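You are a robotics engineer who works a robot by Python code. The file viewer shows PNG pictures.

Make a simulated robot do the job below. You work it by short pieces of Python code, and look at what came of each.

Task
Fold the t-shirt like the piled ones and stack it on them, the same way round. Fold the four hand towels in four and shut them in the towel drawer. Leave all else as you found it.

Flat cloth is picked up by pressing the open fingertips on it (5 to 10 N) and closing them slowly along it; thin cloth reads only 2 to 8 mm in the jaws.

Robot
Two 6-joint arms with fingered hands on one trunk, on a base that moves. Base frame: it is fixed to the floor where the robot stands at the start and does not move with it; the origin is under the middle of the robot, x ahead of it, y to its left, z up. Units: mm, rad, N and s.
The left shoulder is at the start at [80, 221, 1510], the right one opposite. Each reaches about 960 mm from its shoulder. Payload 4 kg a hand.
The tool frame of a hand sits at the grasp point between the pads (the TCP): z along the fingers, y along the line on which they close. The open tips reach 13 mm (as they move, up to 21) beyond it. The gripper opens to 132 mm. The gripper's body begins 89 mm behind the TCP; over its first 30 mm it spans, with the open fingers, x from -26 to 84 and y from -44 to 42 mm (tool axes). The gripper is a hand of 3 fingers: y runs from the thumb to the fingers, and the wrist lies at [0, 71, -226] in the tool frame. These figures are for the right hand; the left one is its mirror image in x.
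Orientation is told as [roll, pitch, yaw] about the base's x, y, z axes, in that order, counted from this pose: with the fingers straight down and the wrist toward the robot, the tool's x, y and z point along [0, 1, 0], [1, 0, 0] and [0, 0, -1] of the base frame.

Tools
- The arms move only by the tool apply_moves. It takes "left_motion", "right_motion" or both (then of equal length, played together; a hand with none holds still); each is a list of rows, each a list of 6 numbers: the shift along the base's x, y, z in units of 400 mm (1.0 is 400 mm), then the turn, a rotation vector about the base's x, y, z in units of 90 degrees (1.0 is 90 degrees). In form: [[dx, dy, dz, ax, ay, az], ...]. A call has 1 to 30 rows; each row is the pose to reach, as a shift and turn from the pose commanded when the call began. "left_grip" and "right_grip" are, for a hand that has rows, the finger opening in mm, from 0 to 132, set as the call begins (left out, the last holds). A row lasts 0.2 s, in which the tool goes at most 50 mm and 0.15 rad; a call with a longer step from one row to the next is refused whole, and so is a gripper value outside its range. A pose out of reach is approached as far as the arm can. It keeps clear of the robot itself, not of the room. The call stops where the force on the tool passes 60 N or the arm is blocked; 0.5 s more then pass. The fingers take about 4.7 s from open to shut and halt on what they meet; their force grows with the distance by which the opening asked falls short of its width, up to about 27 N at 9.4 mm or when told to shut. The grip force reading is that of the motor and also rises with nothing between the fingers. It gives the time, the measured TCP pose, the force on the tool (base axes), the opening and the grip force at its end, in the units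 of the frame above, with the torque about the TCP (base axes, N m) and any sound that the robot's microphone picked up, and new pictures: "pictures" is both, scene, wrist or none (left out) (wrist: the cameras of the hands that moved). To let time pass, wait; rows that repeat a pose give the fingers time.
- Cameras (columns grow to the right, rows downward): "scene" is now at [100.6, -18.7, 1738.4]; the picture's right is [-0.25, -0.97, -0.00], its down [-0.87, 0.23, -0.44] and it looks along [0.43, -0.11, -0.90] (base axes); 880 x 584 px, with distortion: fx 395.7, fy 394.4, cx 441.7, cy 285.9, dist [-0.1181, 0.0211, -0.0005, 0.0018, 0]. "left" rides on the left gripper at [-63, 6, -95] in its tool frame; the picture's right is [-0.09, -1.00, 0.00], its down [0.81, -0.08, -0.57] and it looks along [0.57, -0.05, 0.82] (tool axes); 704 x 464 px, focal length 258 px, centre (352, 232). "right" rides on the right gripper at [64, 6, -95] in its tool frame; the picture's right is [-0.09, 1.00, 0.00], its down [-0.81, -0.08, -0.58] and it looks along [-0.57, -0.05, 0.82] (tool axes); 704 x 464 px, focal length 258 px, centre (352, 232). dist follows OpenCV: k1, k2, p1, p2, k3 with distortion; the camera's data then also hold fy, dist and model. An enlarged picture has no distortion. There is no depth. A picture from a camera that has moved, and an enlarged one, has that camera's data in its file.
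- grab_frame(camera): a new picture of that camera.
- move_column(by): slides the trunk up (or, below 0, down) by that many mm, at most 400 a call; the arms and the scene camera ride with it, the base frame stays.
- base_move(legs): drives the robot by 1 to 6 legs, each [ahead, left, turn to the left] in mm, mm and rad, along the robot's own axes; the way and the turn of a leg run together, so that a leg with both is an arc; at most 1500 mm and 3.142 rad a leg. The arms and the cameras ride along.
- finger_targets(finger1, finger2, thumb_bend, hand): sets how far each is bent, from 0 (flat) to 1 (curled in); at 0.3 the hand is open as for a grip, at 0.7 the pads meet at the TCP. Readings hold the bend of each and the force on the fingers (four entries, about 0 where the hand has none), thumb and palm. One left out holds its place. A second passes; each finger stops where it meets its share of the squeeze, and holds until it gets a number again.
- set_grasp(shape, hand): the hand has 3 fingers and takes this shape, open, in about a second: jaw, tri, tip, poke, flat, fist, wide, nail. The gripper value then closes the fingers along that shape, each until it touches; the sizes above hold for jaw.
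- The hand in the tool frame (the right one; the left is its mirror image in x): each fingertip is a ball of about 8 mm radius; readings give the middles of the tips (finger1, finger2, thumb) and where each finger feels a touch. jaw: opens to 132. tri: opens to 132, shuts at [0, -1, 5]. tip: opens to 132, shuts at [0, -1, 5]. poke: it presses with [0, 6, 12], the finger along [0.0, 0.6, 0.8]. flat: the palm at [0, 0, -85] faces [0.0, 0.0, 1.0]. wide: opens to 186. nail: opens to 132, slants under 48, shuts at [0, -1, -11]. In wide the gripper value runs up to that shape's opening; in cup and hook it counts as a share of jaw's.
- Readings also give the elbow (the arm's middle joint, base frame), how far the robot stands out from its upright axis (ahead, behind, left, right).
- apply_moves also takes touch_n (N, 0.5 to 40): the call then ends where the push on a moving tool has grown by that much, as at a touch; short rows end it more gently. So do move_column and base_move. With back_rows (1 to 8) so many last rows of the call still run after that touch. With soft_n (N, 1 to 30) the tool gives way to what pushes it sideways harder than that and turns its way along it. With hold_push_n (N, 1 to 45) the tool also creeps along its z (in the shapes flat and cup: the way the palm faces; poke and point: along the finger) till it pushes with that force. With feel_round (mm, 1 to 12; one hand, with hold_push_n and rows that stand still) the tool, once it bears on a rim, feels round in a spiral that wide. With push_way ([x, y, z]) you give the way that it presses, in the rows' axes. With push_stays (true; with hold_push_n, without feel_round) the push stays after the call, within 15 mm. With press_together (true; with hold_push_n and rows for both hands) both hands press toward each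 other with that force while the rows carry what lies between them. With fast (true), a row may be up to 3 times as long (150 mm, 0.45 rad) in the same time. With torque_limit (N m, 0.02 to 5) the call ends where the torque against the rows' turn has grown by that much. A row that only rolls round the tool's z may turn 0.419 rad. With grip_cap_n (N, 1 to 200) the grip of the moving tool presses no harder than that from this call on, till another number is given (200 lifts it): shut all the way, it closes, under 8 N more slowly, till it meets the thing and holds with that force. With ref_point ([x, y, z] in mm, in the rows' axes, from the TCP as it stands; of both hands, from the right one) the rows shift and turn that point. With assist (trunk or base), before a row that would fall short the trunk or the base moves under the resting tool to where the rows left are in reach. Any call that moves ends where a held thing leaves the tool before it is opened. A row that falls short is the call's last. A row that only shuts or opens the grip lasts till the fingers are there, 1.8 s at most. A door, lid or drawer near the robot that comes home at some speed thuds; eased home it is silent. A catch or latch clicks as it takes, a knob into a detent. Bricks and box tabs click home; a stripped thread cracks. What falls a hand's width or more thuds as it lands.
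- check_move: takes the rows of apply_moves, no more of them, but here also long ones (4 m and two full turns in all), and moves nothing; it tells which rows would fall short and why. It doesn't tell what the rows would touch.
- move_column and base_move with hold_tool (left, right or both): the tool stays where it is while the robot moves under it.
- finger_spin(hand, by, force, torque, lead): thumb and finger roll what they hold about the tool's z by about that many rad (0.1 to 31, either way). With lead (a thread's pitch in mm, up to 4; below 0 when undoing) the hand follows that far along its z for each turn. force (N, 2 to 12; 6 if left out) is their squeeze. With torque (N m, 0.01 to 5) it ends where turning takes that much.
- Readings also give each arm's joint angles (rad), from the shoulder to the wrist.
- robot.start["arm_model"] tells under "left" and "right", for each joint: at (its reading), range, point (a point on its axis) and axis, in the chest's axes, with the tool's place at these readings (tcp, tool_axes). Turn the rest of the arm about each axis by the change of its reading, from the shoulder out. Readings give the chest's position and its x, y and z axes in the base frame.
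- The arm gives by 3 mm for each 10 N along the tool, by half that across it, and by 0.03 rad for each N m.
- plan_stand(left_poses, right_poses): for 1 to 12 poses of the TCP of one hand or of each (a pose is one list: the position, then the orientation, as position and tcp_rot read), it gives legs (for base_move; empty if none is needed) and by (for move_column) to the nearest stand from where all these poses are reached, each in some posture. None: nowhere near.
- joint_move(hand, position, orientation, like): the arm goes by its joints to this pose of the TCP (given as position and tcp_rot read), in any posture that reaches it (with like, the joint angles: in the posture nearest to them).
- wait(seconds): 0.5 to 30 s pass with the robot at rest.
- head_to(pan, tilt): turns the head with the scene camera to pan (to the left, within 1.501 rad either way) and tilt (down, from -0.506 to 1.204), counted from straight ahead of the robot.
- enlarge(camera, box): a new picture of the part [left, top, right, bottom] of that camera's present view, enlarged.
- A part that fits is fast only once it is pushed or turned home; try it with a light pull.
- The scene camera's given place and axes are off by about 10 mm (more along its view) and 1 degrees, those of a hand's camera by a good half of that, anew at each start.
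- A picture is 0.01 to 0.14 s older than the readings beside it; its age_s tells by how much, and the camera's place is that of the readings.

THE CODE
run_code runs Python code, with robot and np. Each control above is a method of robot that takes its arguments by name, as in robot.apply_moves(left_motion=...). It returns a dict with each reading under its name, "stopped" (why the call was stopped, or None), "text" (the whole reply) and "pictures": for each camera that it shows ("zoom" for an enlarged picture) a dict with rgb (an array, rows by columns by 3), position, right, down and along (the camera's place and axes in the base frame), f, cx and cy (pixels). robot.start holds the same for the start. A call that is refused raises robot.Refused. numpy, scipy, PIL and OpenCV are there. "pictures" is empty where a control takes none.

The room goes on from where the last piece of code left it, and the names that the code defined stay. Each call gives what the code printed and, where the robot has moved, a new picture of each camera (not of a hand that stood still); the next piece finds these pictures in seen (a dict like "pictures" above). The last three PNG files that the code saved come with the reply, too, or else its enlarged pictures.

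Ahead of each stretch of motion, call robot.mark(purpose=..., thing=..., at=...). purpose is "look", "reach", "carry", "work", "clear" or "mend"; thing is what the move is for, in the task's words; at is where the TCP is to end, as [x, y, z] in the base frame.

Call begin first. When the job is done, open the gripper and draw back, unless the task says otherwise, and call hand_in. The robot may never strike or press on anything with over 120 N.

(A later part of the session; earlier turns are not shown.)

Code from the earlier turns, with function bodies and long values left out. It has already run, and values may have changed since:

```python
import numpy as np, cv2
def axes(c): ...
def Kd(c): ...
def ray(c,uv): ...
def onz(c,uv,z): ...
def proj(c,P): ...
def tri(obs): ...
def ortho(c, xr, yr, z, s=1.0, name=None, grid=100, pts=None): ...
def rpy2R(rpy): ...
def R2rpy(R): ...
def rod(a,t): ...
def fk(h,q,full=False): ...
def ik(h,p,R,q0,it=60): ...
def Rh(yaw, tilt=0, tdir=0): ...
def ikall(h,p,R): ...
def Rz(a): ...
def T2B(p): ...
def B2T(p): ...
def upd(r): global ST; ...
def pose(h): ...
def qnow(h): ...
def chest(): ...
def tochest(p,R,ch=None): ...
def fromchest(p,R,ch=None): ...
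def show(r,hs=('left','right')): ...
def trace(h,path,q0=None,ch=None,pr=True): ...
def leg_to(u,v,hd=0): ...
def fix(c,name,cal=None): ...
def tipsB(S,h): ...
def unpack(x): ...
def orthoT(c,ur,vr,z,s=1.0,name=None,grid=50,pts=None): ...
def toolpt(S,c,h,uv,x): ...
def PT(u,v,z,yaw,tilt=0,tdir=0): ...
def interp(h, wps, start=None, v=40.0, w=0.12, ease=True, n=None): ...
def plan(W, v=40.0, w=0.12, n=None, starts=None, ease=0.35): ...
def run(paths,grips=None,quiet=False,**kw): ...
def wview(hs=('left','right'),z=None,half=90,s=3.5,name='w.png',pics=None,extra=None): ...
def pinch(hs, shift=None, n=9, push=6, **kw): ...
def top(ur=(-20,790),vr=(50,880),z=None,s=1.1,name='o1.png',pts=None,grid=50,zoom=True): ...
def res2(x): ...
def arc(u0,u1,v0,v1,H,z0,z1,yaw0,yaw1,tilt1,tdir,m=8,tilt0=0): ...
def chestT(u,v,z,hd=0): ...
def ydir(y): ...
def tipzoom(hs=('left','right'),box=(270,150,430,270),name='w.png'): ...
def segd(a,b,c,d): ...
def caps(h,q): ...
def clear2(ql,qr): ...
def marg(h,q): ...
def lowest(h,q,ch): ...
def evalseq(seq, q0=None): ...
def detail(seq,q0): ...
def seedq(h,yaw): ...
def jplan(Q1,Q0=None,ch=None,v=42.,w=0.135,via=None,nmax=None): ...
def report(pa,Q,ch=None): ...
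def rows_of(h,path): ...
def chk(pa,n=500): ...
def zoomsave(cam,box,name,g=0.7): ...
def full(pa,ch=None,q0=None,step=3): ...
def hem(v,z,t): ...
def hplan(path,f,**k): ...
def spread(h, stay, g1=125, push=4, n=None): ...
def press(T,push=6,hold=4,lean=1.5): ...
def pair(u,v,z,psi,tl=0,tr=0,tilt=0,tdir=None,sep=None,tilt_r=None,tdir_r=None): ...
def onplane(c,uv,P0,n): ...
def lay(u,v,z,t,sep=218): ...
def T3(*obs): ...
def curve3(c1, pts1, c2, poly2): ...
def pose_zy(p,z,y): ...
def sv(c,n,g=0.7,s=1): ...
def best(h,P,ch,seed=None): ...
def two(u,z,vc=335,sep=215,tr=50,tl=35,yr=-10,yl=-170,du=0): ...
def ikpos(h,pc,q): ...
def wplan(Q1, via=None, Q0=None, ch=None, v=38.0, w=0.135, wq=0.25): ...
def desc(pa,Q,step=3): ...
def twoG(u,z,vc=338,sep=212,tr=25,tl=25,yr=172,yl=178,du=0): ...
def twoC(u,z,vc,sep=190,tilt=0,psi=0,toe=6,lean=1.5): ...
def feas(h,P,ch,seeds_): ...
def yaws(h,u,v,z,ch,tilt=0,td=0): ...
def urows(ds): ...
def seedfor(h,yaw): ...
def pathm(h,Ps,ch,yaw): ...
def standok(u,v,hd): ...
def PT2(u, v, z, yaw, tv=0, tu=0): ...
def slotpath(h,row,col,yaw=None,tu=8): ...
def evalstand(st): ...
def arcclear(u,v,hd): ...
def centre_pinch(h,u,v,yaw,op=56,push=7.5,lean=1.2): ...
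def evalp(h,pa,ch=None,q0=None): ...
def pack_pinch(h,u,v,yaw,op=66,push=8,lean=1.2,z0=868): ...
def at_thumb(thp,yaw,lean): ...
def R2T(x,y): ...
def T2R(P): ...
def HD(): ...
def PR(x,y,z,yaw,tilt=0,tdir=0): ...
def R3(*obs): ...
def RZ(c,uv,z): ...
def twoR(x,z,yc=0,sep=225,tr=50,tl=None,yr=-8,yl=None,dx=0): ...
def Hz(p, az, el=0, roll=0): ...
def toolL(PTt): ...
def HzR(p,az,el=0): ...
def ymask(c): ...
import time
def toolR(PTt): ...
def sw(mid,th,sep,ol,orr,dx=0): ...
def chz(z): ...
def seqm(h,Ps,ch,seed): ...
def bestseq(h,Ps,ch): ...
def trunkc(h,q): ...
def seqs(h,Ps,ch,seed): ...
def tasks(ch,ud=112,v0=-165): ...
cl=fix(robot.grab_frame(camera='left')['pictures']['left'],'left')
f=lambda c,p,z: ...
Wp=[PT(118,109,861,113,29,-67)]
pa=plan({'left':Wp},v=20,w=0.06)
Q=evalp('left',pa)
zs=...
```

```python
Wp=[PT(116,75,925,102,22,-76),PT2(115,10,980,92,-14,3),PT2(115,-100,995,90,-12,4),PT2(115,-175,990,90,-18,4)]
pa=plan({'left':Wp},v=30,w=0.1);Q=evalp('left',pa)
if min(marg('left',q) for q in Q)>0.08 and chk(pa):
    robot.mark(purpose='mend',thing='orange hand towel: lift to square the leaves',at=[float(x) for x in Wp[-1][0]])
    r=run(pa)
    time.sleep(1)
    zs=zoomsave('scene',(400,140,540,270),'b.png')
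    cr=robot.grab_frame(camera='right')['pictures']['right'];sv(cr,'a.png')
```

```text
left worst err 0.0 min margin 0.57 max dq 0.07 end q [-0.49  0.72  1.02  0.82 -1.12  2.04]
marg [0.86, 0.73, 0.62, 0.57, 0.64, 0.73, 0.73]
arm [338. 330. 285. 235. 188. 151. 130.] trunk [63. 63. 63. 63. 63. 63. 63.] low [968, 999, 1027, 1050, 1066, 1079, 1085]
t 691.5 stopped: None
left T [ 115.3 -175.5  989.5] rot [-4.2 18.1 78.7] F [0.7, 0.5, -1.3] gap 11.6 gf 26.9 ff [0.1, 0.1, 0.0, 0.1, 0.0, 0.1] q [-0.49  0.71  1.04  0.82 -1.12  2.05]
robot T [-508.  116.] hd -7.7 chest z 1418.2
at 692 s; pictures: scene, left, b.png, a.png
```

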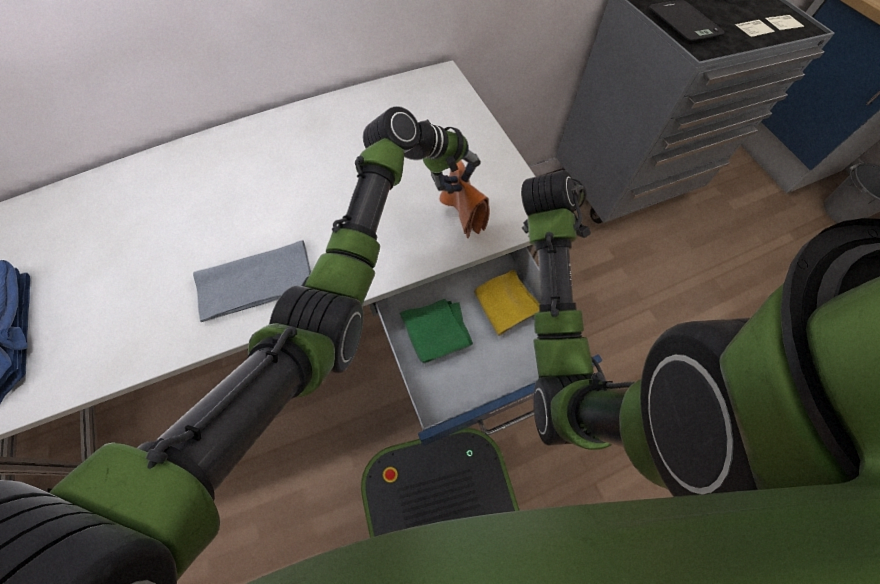

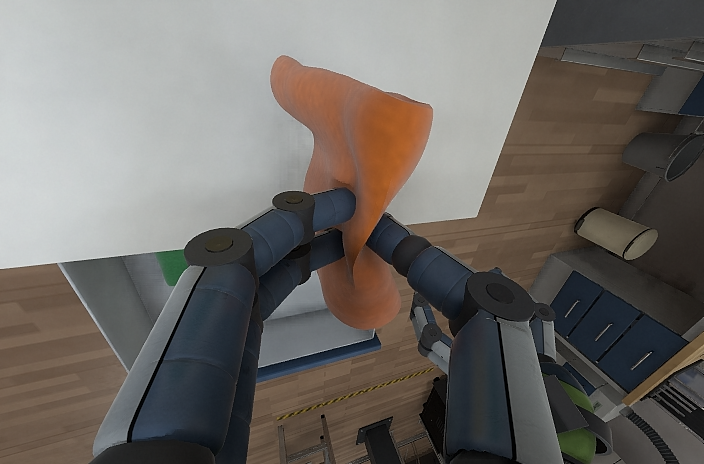

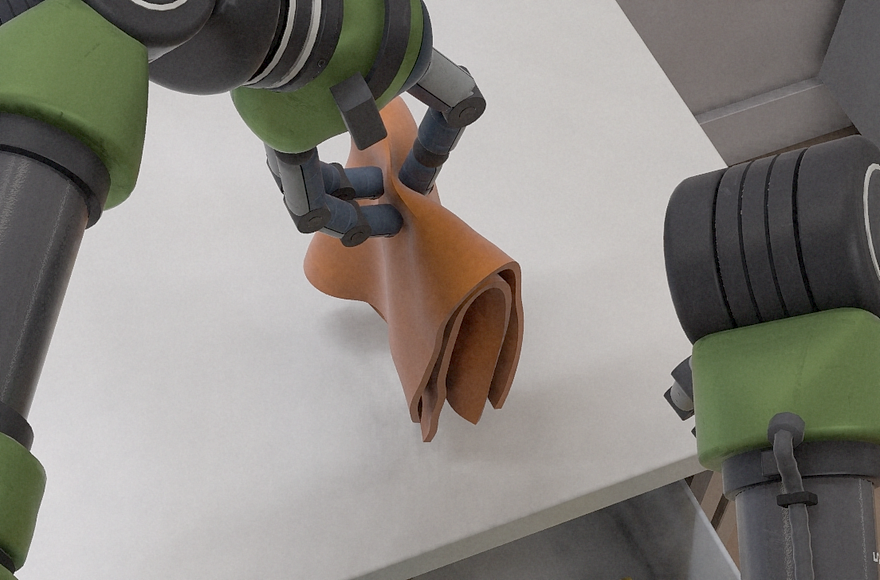

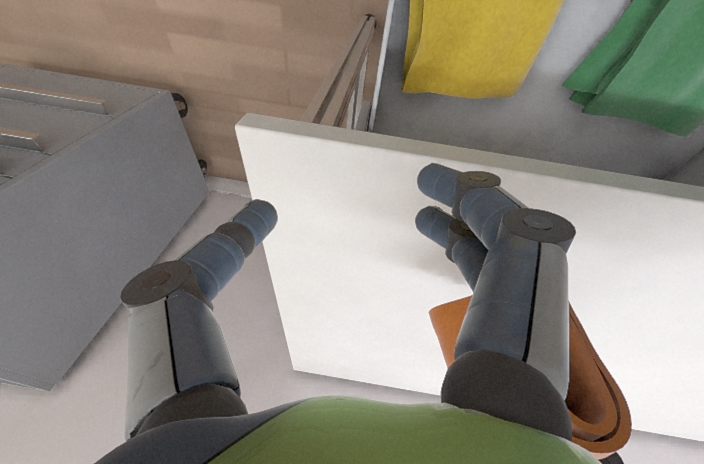

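```python
Wp=[PT2(115,-190,965,90,-28,4),PT2(115,-140,945,90,-32,3),PT2(115,-50,935,90,-32,2)]
pa=plan({'left':Wp},v=24,w=0.08);Q=evalp('left',pa)
if min(marg('left',q) for q in Q)>0.08 and chk(pa):
    robot.mark(purpose='work',thing='orange hand towel: second fold',at=[float(x) for x in T2B([115,108,860])])
    r=run(pa)
    zs=zoomsave('scene',(370,170,510,290),'b.png')
    zr=zoomsave('right',(480,220,704,440),'a.png')
```

```text
left worst err 0.0 min margin 0.78 max dq 0.1 end q [-0.23  0.46  1.19  1.21 -1.23  1.74]
marg [0.63, 0.58, 0.65, 0.74, 0.8]
arm [122. 126. 161. 199. 226.] trunk [62. 62. 62. 62. 62.] low [1081, 1052, 1028, 1019, 1015]
t 694.3 stopped: None
left T [115.  -49.1 935.2] rot [-2.6 32.  78.5] F [0.9, -0.3, -1.3] gap 11.6 gf 26.7 ff [0.0, 0.1, 0.1, 0.1, 0.0, 0.0] q [-0.23  0.45  1.21  1.2  -1.23  1.74]
robot T [-508.  116.] hd -7.7 chest z 1418.2
at 695 s; pictures: scene, left, b.png, a.png
```

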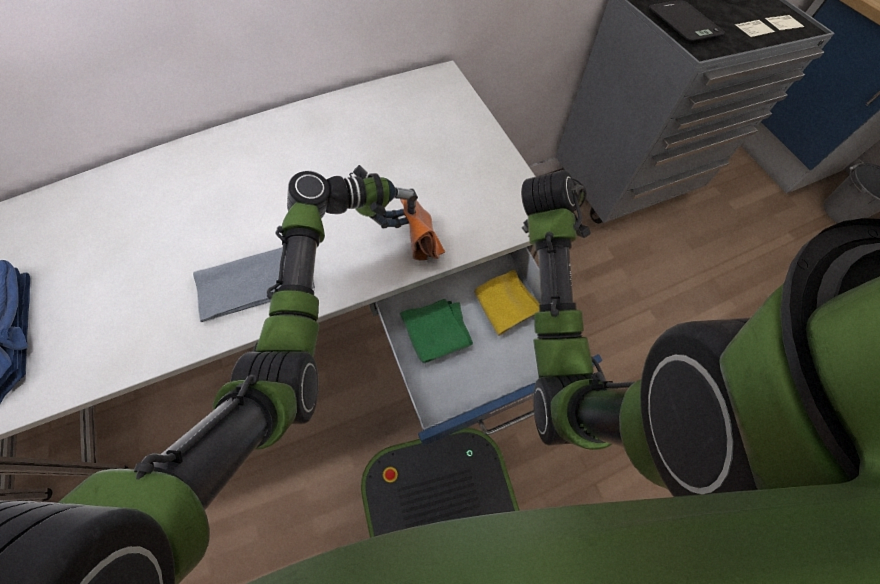

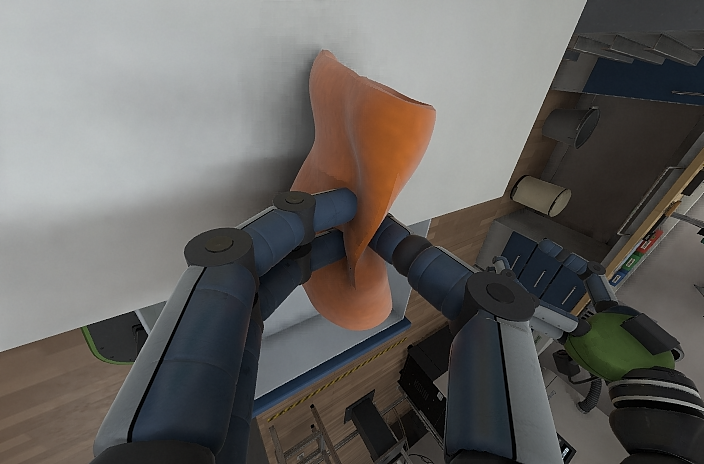

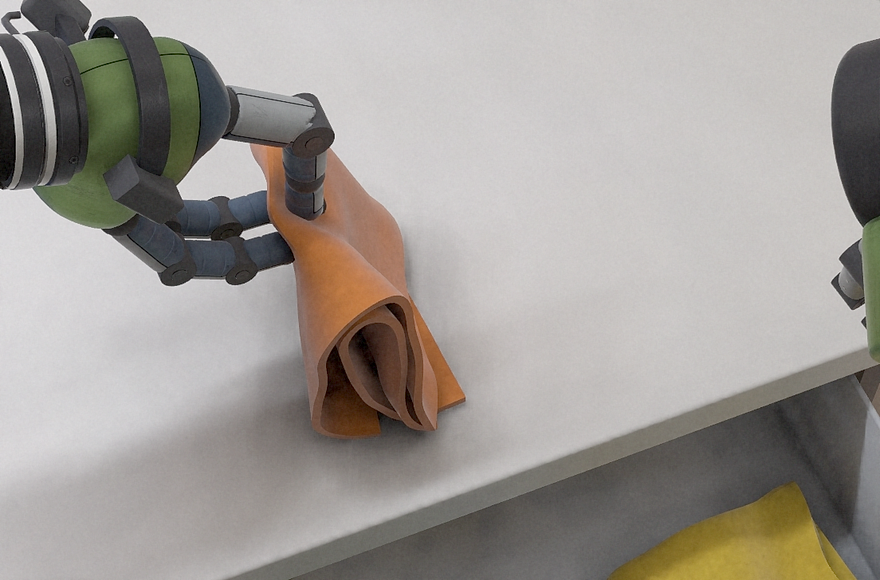

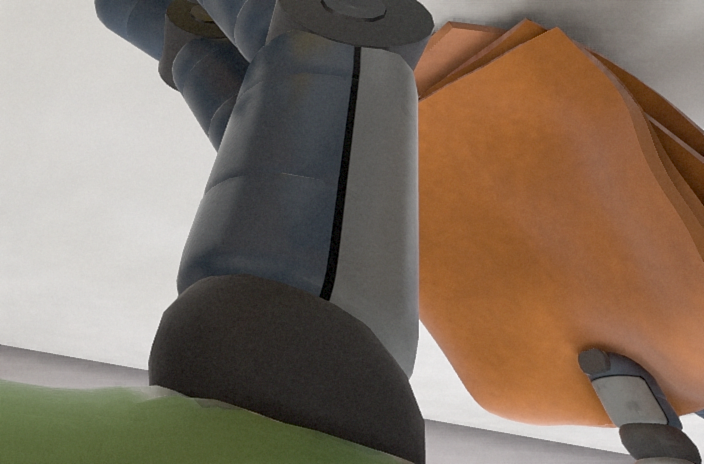

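```python
Wp=[PT2(116,0,905,90,-33,2),PT2(117,50,875,90,-32,1),PT2(117,112,860,90,-29,0)]
pa=plan({'left':Wp},v=24,w=0.08);Q=evalp('left',pa)
if min(marg('left',q) for q in Q)>0.08 and chk(pa):
    r=run(pa)
    zs=zoomsave('scene',(300,200,450,320),'b.png')
    zr=zoomsave('right',(570,220,704,370),'a.png')
    orthoT(zs,(0,250),(-90,170),832,3.0,'o1.png',50,None)
```

```text
left worst err 0.0 min margin 0.54 max dq 0.04 end q [ 0.05  0.4   1.09  1.21 -1.47  1.52]
marg [0.76, 0.72, 0.66, 0.6, 0.54]
arm [250. 285. 325. 338. 338.] trunk [62. 62. 62. 62. 62.] low [1007, 984, 960, 949, 946]
t 699.0 stopped: None
left T [116.8 112.  860. ] rot [ 0.5 29.1 79.6] F [0.7, -0.6, -1.9] gap 11.6 gf 27.5 ff [0.1, 0.0, 0.1, 0.1, 0.0, 0.1] q [ 0.05  0.4   1.1   1.21 -1.47  1.53]
robot T [-508.  116.] hd -7.7 chest z 1418.2
at 699 s; pictures: scene, left, b.png, a.png, o1.png
```

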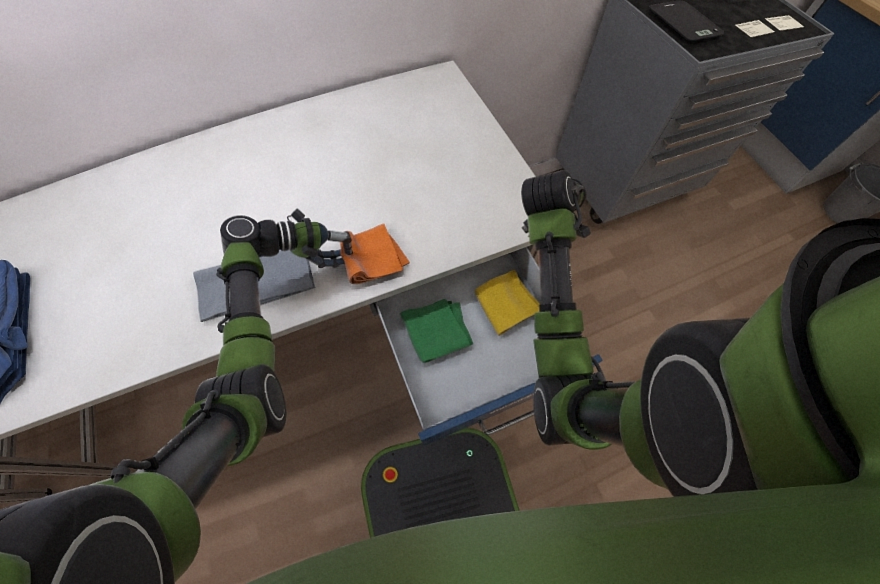

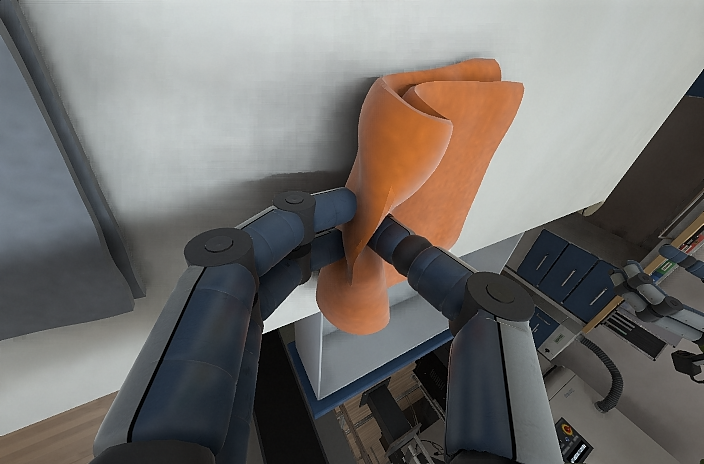

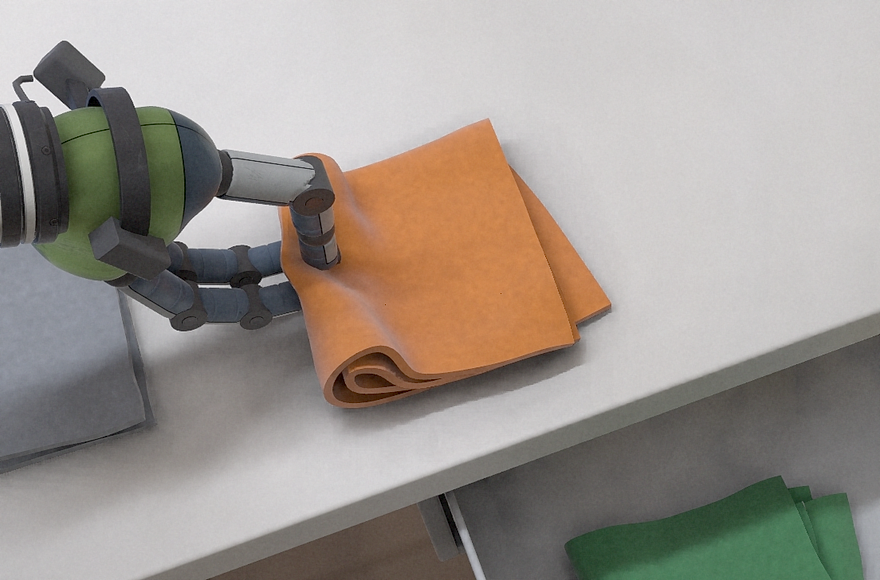

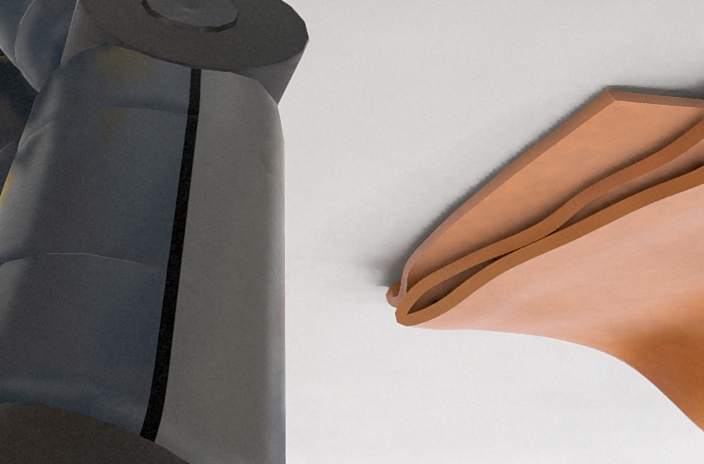

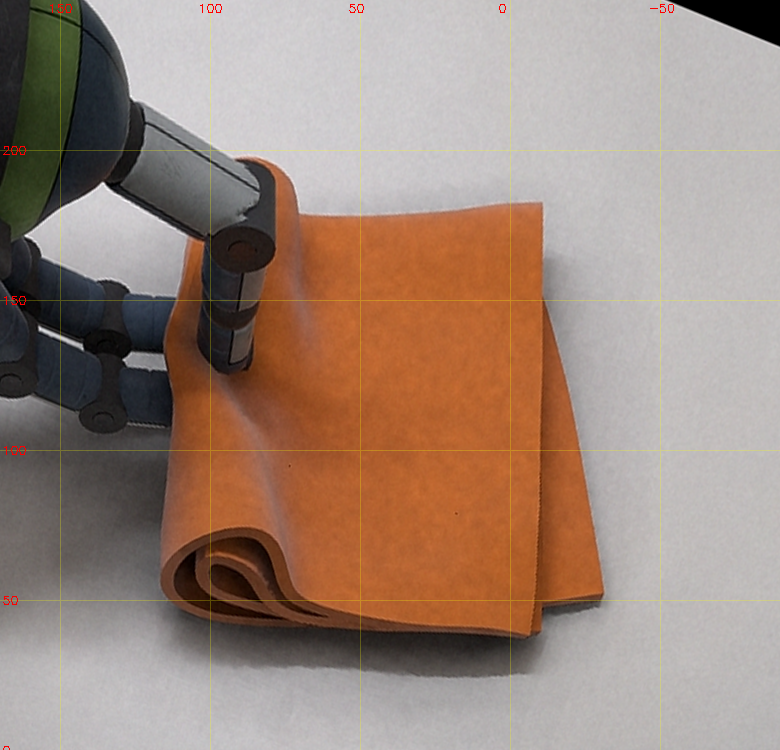

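```python
pa=plan({'left':[PT2(117,118,858,90,-29,0)]},n=4)
Wp=[PT2(117,151,867,90,-28,0),PT2(115,143,912,90,-18,2),PT2(104,70,925,90,-2,3)]
pb=plan({'left':Wp},v=28,starts={'left':pa['left'][-1]})
pa={'left':pa['left']+pb['left']};Q=evalp('left',pa)
if chk(pa):
    robot.mark(purpose='clear',thing='orange hand towel',at=[float(x) for x in Wp[-1][0]])
    r=run(pa,{'left':66})
    cl=fix(robot.grab_frame(camera='left')['pictures']['left'],'left')
    orthoT(cl,(0,250),(-90,170),838,3.0,'o1.png',50,None)
    zs=zoomsave('scene',(300,200,450,320),'b.png')
    zr=zoomsave('right',(570,220,704,370),'a.png')
```

```text
left worst err 0.1 min margin 0.44 max dq 0.16 end q [-0.21  0.41  1.44  0.66 -1.52  1.98]
marg [0.54, 0.53, 0.49, 0.45, 0.45, 0.49]
arm [338. 338. 338. 338. 338. 276.] trunk [63. 63. 63. 63. 63. 63.] low [945, 944, 948, 998, 1018, 1029]
t 702.5 stopped: None
left T [104.4  69.7 925. ] rot [-3.3  1.8 79.1] F [-0.3, 0.1, -0.1] gap 65.9 gf 0.0 ff [0.0, 0.1, 0.1, 0.1, 0.1, 0.1] q [-0.21  0.41  1.45  0.66 -1.52  1.98]
robot T [-508.  116.] hd -7.7 chest z 1418.2
at 703 s; pictures: scene, left, o1.png, b.png, a.png
```

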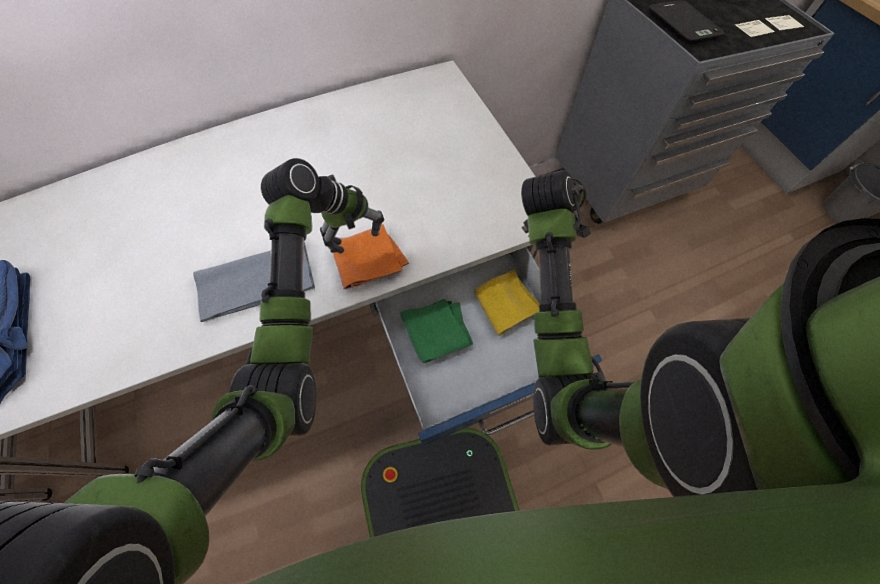

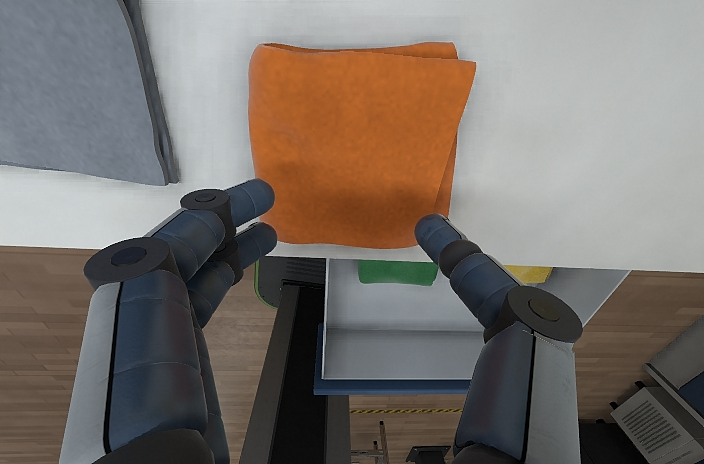

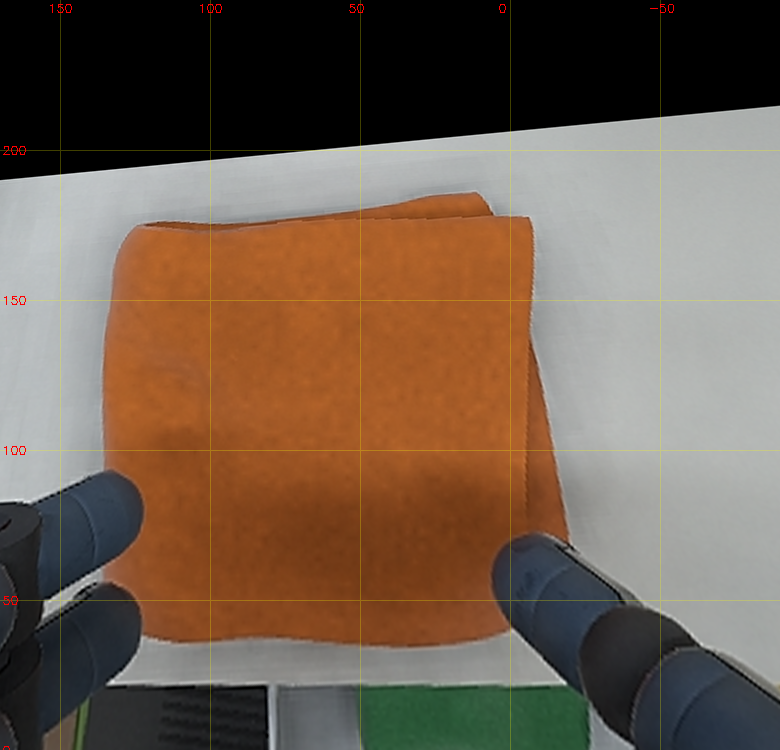

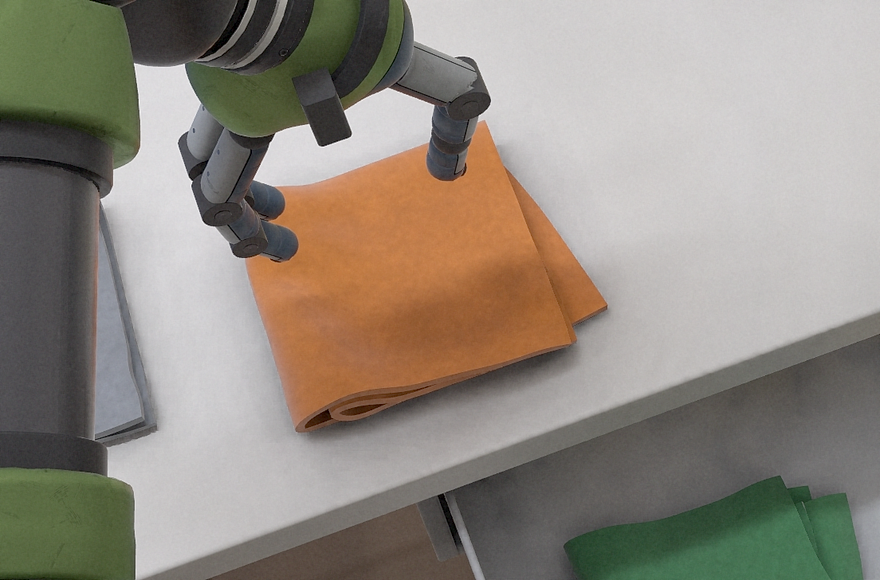

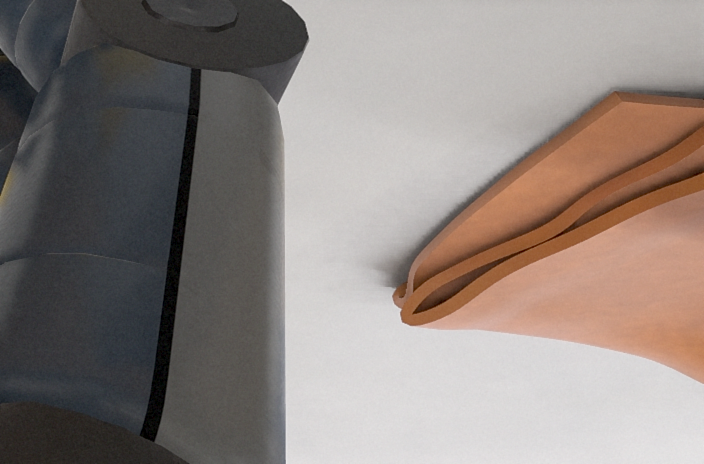

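```python
zs=zoomsave('scene',(370,250,590,450),'b.png')
orthoT(zs,(-360,40),(-380,110),676,1.8,'o1.png',50,None)
cl=fix(robot.grab_frame(camera='left')['pictures']['left'],'left')
f=lambda c,p,z:B2T(onz(c,np.array(p,float),z))[0].round().tolist()
print('front inner bottom',f(cl,(328,329),662),f(cl,(470,333),662),'front top',f(cl,(326,379),772),f(cl,(460,380),772),'green near',f(cl,(362,282),672),f(cl,(432,285),672),'yellow near',f(cl,(520,281),672),f(cl,(548,281),672))
```

```text
front inner bottom [-305.0, 72.0, 662.0] [-312.0, -249.0, 662.0] front top [-298.0, 72.0, 772.0] [-302.0, -176.0, 772.0] green near [-158.0, 15.0, 672.0] [-161.0, -119.0, 672.0] yellow near [-144.0, -288.0, 672.0] [-142.0, -344.0, 672.0]
at 703 s; pictures: b.png, o1.png
```

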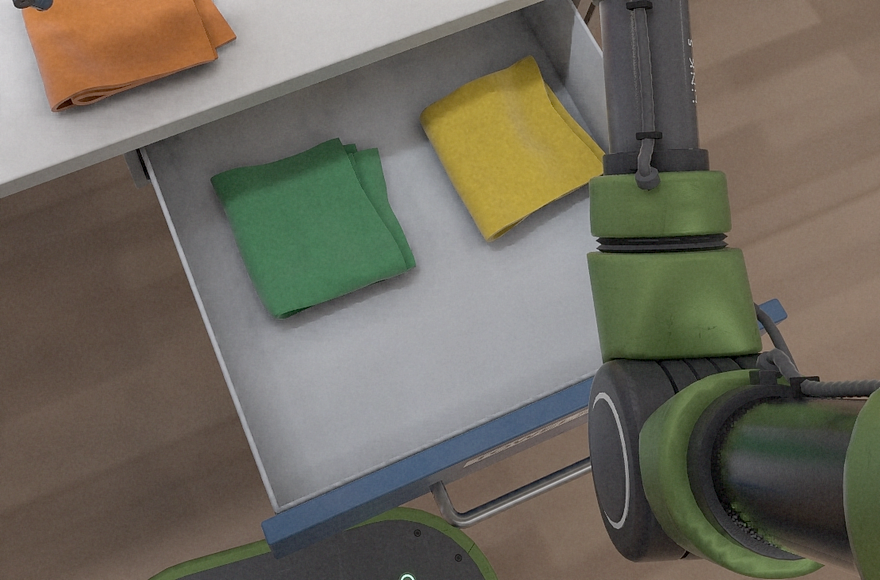

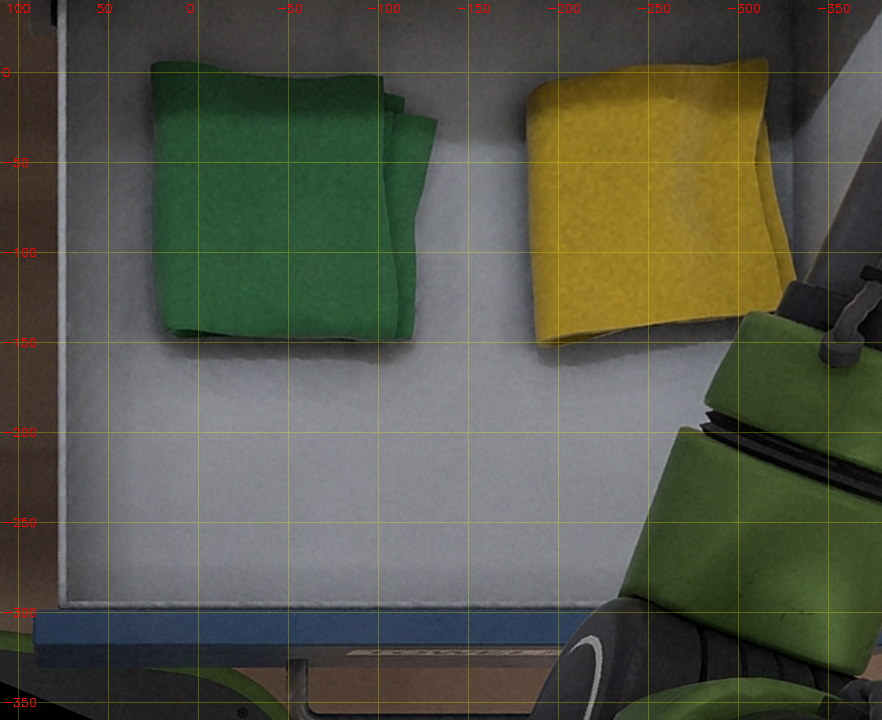

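```python
Wp=[PT2(108,62,878,90,0,0),PT2(85,50,925,90,0,5),PT2(-80,-90,930,90,0,8),PT2(-212,-195,885,90,0,6),PT2(-217,-200,800,90,0,2),PT2(-219,-200,712,90,-2,-3)]
pa=plan({'left':Wp},v=30,w=0.1,starts={'left':PT(108,62,845,90)});Q=evalp('left',pa)
robot.mark(purpose='reach',thing='orange hand towel, folded',at=[float(x) for x in T2B([108,62,846])])
r=pack_pinch('left',108,63,90.5)
zs=zoomsave('scene',(300,200,450,320),'b.png')
zr=zoomsave('right',(570,220,704,370),'a.png')
```

```text
left worst err 0.1 min margin 0.27 max dq 0.26 end q [-1.03  0.39  0.83  0.55 -0.62  2.4 ]
marg [0.6, 0.53, 0.51, 0.54, 0.59, 0.64, 0.54, 0.4, 0.3, 0.28, 0.32, 0.4, 0.48]
arm [289. 267. 235. 195. 144.  95.  41. -16. -54. -58. -32.  -5.  29.] trunk [63. 63. 63. 63. 63. 45. 29. 14.  3.  1.  4.  9. 18.] low [983, 1024, 1023, 1016, 1010, 1007, 1006, 1008, 1005, 992, 936, 889, 848]
left worst err 0.0 min margin 0.52 max dq 0.09 end q [-0.24  0.46  1.2   0.63 -1.42  1.93]
t 705.4 stopped: None
left T [108.   62.5 846.8] rot [-0.4 -1.2 80. ] F [0.1, 1.2, 7.2] gap 66.1 gf 0.0 ff [0.1, 0.0, 0.0, 0.0, 0.1, 0.0] q [-0.24  0.46  1.16  0.64 -1.36  1.9 ]
robot T [-508.  116.] hd -7.7 chest z 1418.2
torque tool [ 0.007 -0.022  0.039]
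t 710.8 stopped: None
left T [108.   62.9 845.9] rot [-0.4 -1.2 80.1] F [0.0, 1.2, 7.7] gap 20.0 gf 26.6 ff [0.0, 0.1, 0.1, 0.0, 0.0, 0.0] q [-0.24  0.45  1.16  0.63 -1.36  1.89]
robot T [-508.  116.] hd -7.7 chest z 1418.2
at 711 s; pictures: scene, left, b.png, a.png
```

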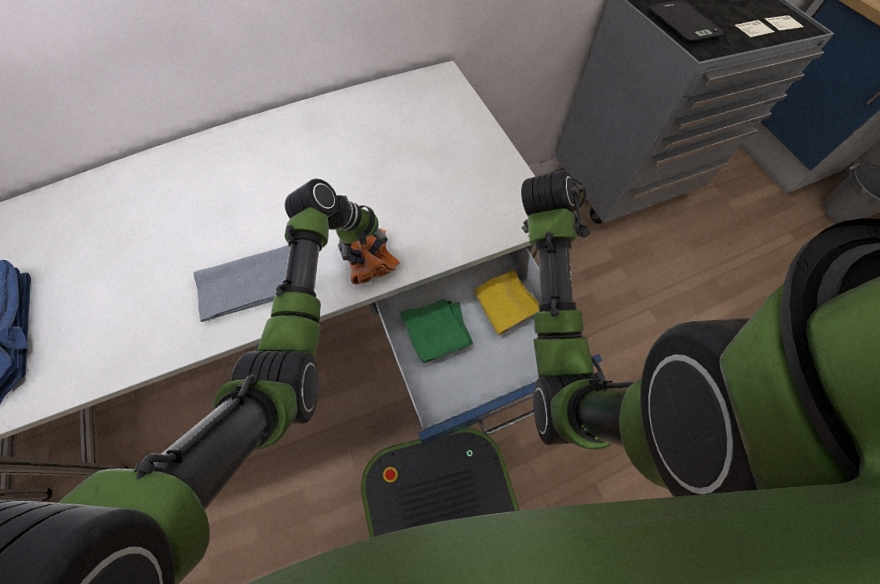

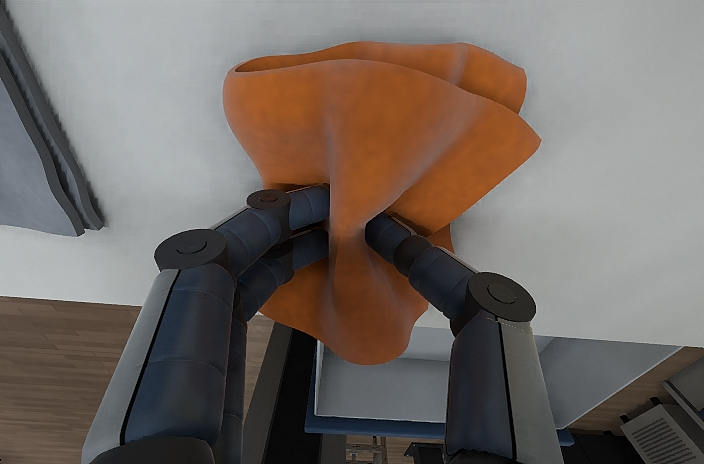

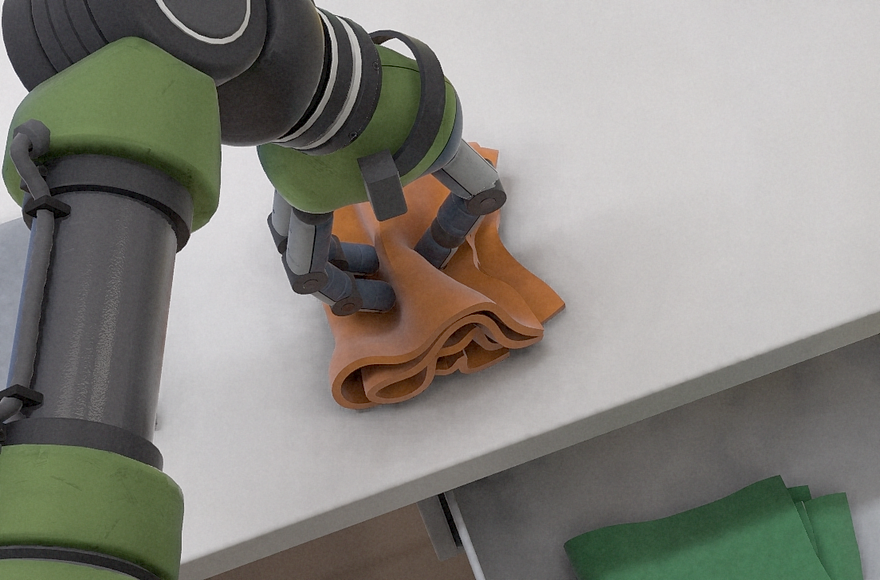

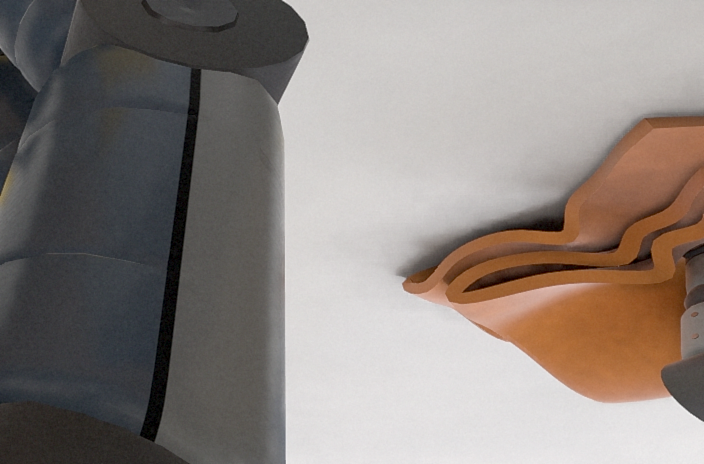

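```python
cs=fix(robot.grab_frame(camera='scene')['pictures']['scene'],'scene')
print('cabinet',[B2T(onz(cs,np.array(p,float),z))[0].round().tolist() for p,z in [((605,222),80),((745,150),80),((700,62),950),((830,33),950)]])
WL=[PT2(108,63,880,90,0,0),PT2(80,45,928,90,0,5)]
WR=[PR(520,-450,932,84,18,-10),PR(450,-540,935,62,20,-30)]
pa=plan({'left':WL,'right':WR},v=24,w=0.08);qq=full(pa)
Wp=[PT2(-80,-90,930,90,0,8),PT2(-212,-195,885,90,0,6),PT2(-217,-200,800,90,0,2),PT2(-219,-200,712,90,-2,-3)]
pb=plan({'left':Wp},starts={'left':pa['left'][-1]});Q=trace('left',pb['left'],qq['left'])[0];print([round(clear2(q,qq['right'])[0]) for q in Q],B2T(WR[-1][0]))
if min(clear2(q,qq['right'])[0] for q in Q)>25 and chk(pa):
    robot.mark(purpose='carry',thing='orange hand towel into the drawer',at=[float(x) for x in T2B([-219,-200,697])])
    r=run(pa)
    zs=zoomsave('scene',(320,190,440,300),'b.png')
```

```text
cabinet [[327.0, -1103.0, 80.0], [457.0, -2231.0, 80.0], [327.0, -1098.0, 950.0], [329.0, -1766.0, 950.0]]
left worst err 0.2 min margin 0.51 max dq 0.05 end q [-0.29  0.37  1.51  0.59 -1.5   2.04]
right worst err 0.2 min margin 0.45 max dq 0.04 end q [ 0.58  0.1   1.87 -0.68 -1.56 -1.67]
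clear [295. 314. 332. 333. 333.] trunk 67.0
left worst err 0.0 min margin 0.28 max dq 0.14 end q [-1.03  0.39  0.83  0.55 -0.62  2.39]
[325, 313, 291, 258, 223, 186, 148, 104, 58, 22, 4, 4, 18, 36, 56, 75, 93] [-135.267 -479.914  935.   ]
at 711 s; pictures: none, as the robot has not moved
```

```python
for P_ in [(450,-620,950,50,22,-35),(500,-620,980,55,25,-30),(420,-680,950,40,22,-45),(520,-560,1000,60,30,-25)]:
    q,e,m=best('right',PR(*P_),chest(),qq['right']);print(P_,round(e),round(m,2),min(round(clear2(a,q)[0]) for a in Q),B2T(PR(*P_)[0]).round())
```

```text
(450, -620, 950, 50, 22, -35) 0 0.43 28 [-146. -559.  950.]
(500, -620, 980, 55, 25, -30) 0 0.45 22 [ -97. -566.  980.]
(420, -680, 950, 40, 22, -45) 0 0.41 50 [-184. -615.  950.]
(520, -560, 1000, 60, 30, -25) 0 0.45 0 [ -69. -509. 1000.]
at 711 s; pictures: none, as the robot has not moved
```

```python
WR=[PR(500,-520,938,70,19,-20),PR(420,-680,950,40,22,-45)]
pa=plan({'left':WL,'right':WR},v=30,w=0.1);qq=full(pa)
if chk(pa):
    robot.mark(purpose='carry',thing='orange hand towel into the drawer',at=[float(x) for x in T2B([-219,-200,697])])
    r=run(pa,{'right':34})
    zs=zoomsave('scene',(320,190,440,300),'b.png')
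```

```text
left worst err 0.2 min margin 0.51 max dq 0.04 end q [-0.29  0.37  1.51  0.59 -1.5   2.04]
right worst err 0.2 min margin 0.41 max dq 0.05 end q [ 0.81  0.33  1.61 -0.69 -1.6  -1.51]
clear [299. 328. 334. 335. 334. 334.] trunk 67.0
t 715.5 stopped: None
left T [ 79.6  44.3 924.4] rot [-4.4  0.3 79.4] F [0.4, 0.9, -1.2] gap 19.7 gf 27.0 ff [0.0, 0.0, 0.0, 0.1, 0.1, 0.0] q [-0.29  0.36  1.52  0.6  -1.5   2.04]
right T [-182.6 -613.3  950.1] rot [-22.   -2.   21.8] F [0.3, 0.3, -0.6] gap 34.2 gf 0.1 ff [0.0, 0.0, 0.0, 0.0, 0.0, 0.0] q [ 0.81  0.32  1.63 -0.69 -1.6  -1.51]
robot T [-508.  116.] hd -7.7 chest z 1418.2
at 715 s; pictures: scene, right, left, b.png
```

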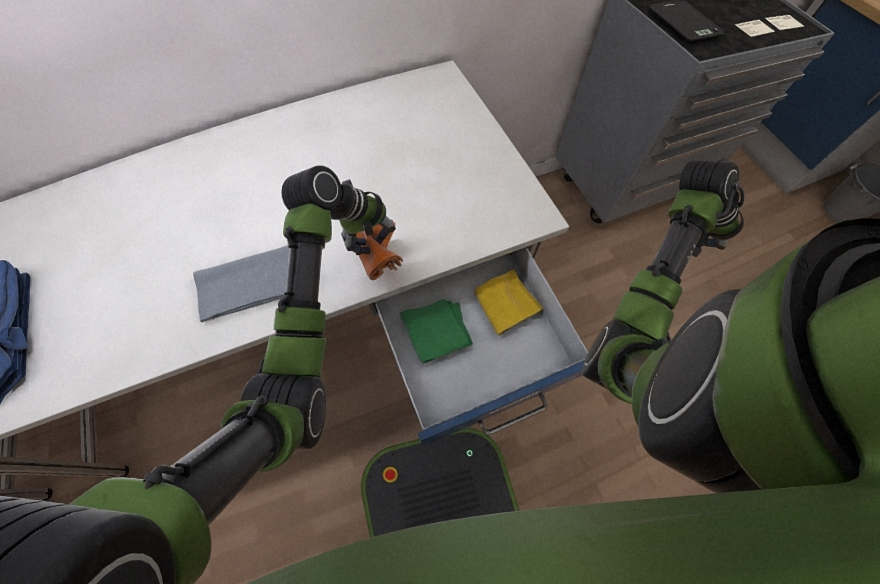

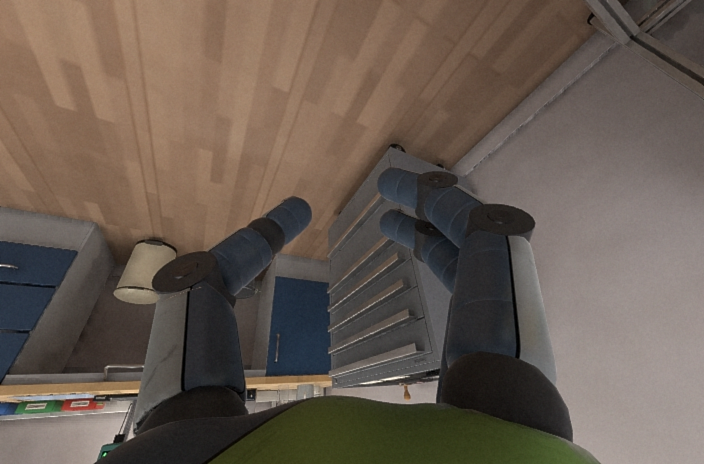

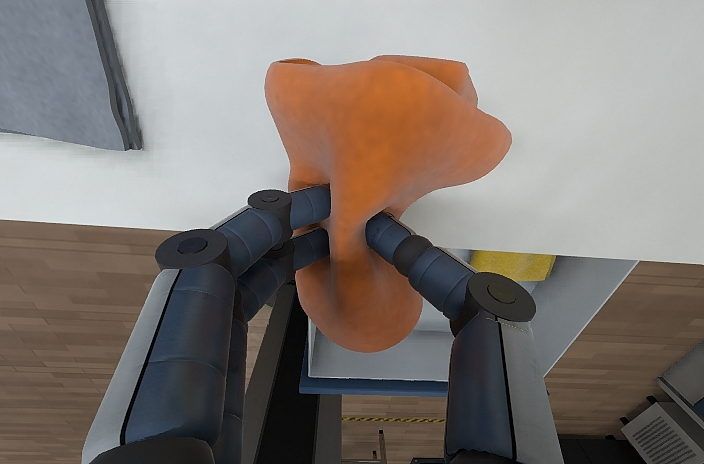

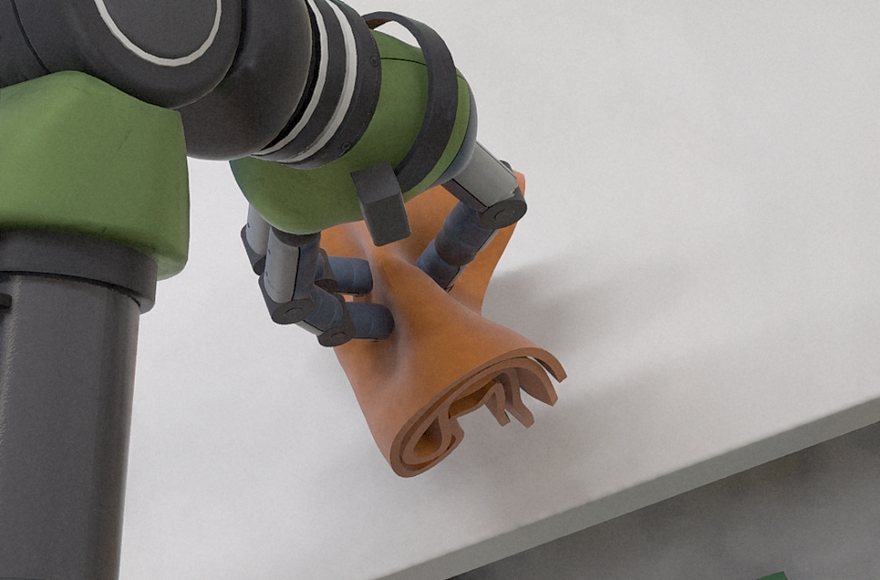

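```python
Wp=[PT2(-80,-95,930,90,0,8),PT2(-208,-215,885,90,0,5),PT2(-216,-226,810,90,0,1),PT2(-218,-226,752,90,-3,-1)]
pa=plan({'left':Wp},v=30,w=0.1);Q=evalp('left',pa)
if min(marg('left',q) for q in Q)>0.08 and chk(pa):
    r=run(pa)
    zs=zoomsave('scene',(440,290,600,430),'b.png')
```

```text
left worst err 0.0 min margin 0.27 max dq 0.1 end q [-1.06  0.4   0.95  0.43 -0.68  2.52]
marg [0.52, 0.55, 0.59, 0.64, 0.57, 0.44, 0.32, 0.27, 0.3, 0.37, 0.48]
arm [334. 332. 307. 252. 194. 129.  70.  42.  52.  76. 101.] trunk [105.  86.  66.  48.  34.  21.  11.   7.  11.  16.  21.] low [1022, 1017, 1011, 1008, 1007, 1010, 1010, 1004, 957, 909, 870]
t 720.3 stopped: None
left T [-218.  -225.5  751.6] rot [ 0.6  2.9 79.3] F [0.0, 0.2, -0.4] gap 19.6 gf 27.3 ff [0.0, 0.0, 0.0, 0.1, 0.0, 0.0] q [-1.06  0.38  0.97  0.42 -0.69  2.53]
robot T [-508.  116.] hd -7.7 chest z 1418.2
at 720 s; pictures: scene, left, b.png
```

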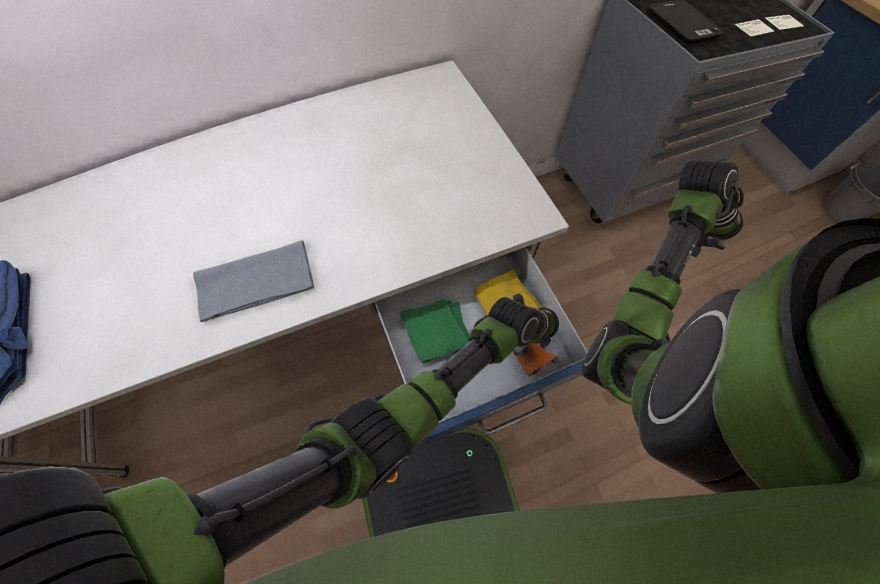

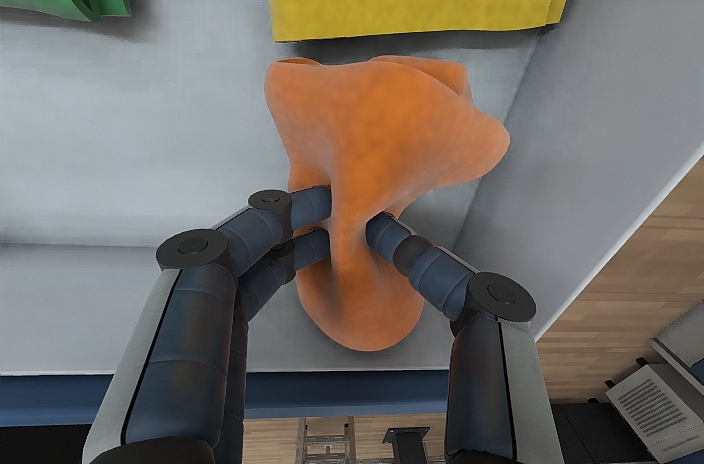

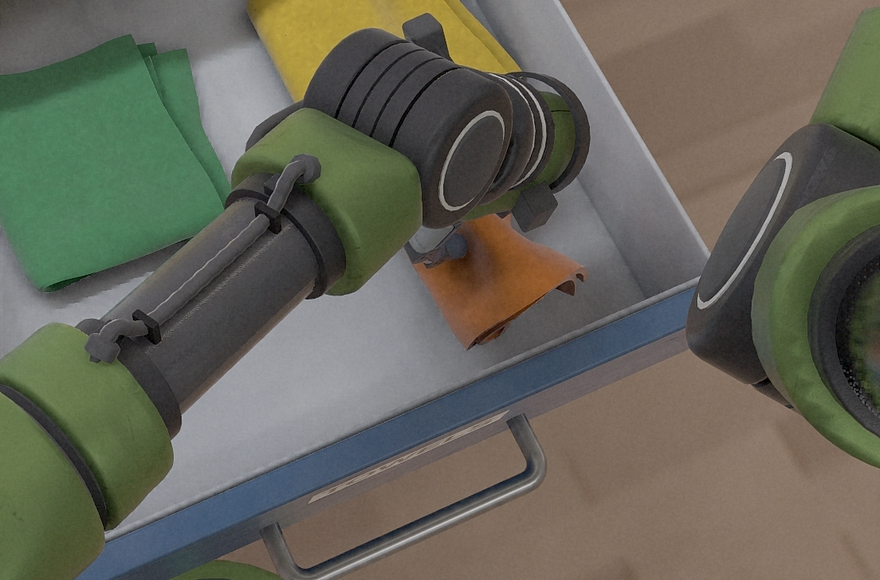

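```python
Wp=[PT2(-219,-223,739,90,-4,-1),PT2(-219,-198,722,90,-4,-1),PT2(-219,-190,711,90,-2,-1)]
pa=plan({'left':Wp},v=10,w=0.06);Q=evalp('left',pa)
if chk(pa):
    r=run(pa)
    zs=zoomsave('scene',(470,310,580,410),'b.png')
```

```text
left worst err 0.1 min margin 0.51 max dq 0.04 end q [-1.03  0.34  0.91  0.5  -0.62  2.43]
marg [0.46, 0.43, 0.42, 0.42]
arm [106. 118. 132. 138.] trunk [20. 19. 14. 16.] low [863, 850, 840, 830]
t 722.2 stopped: None
left T [-219.3 -189.5  711.3] rot [ 1.   2.  79.3] F [-0.2, 0.4, -0.2] gap 19.5 gf 27.1 ff [0.1, 0.1, 0.0, 0.0, 0.0, 0.0] q [-1.03  0.33  0.93  0.49 -0.63  2.44]
robot T [-508.  116.] hd -7.7 chest z 1418.2
at 722 s; pictures: scene, left, b.png
```

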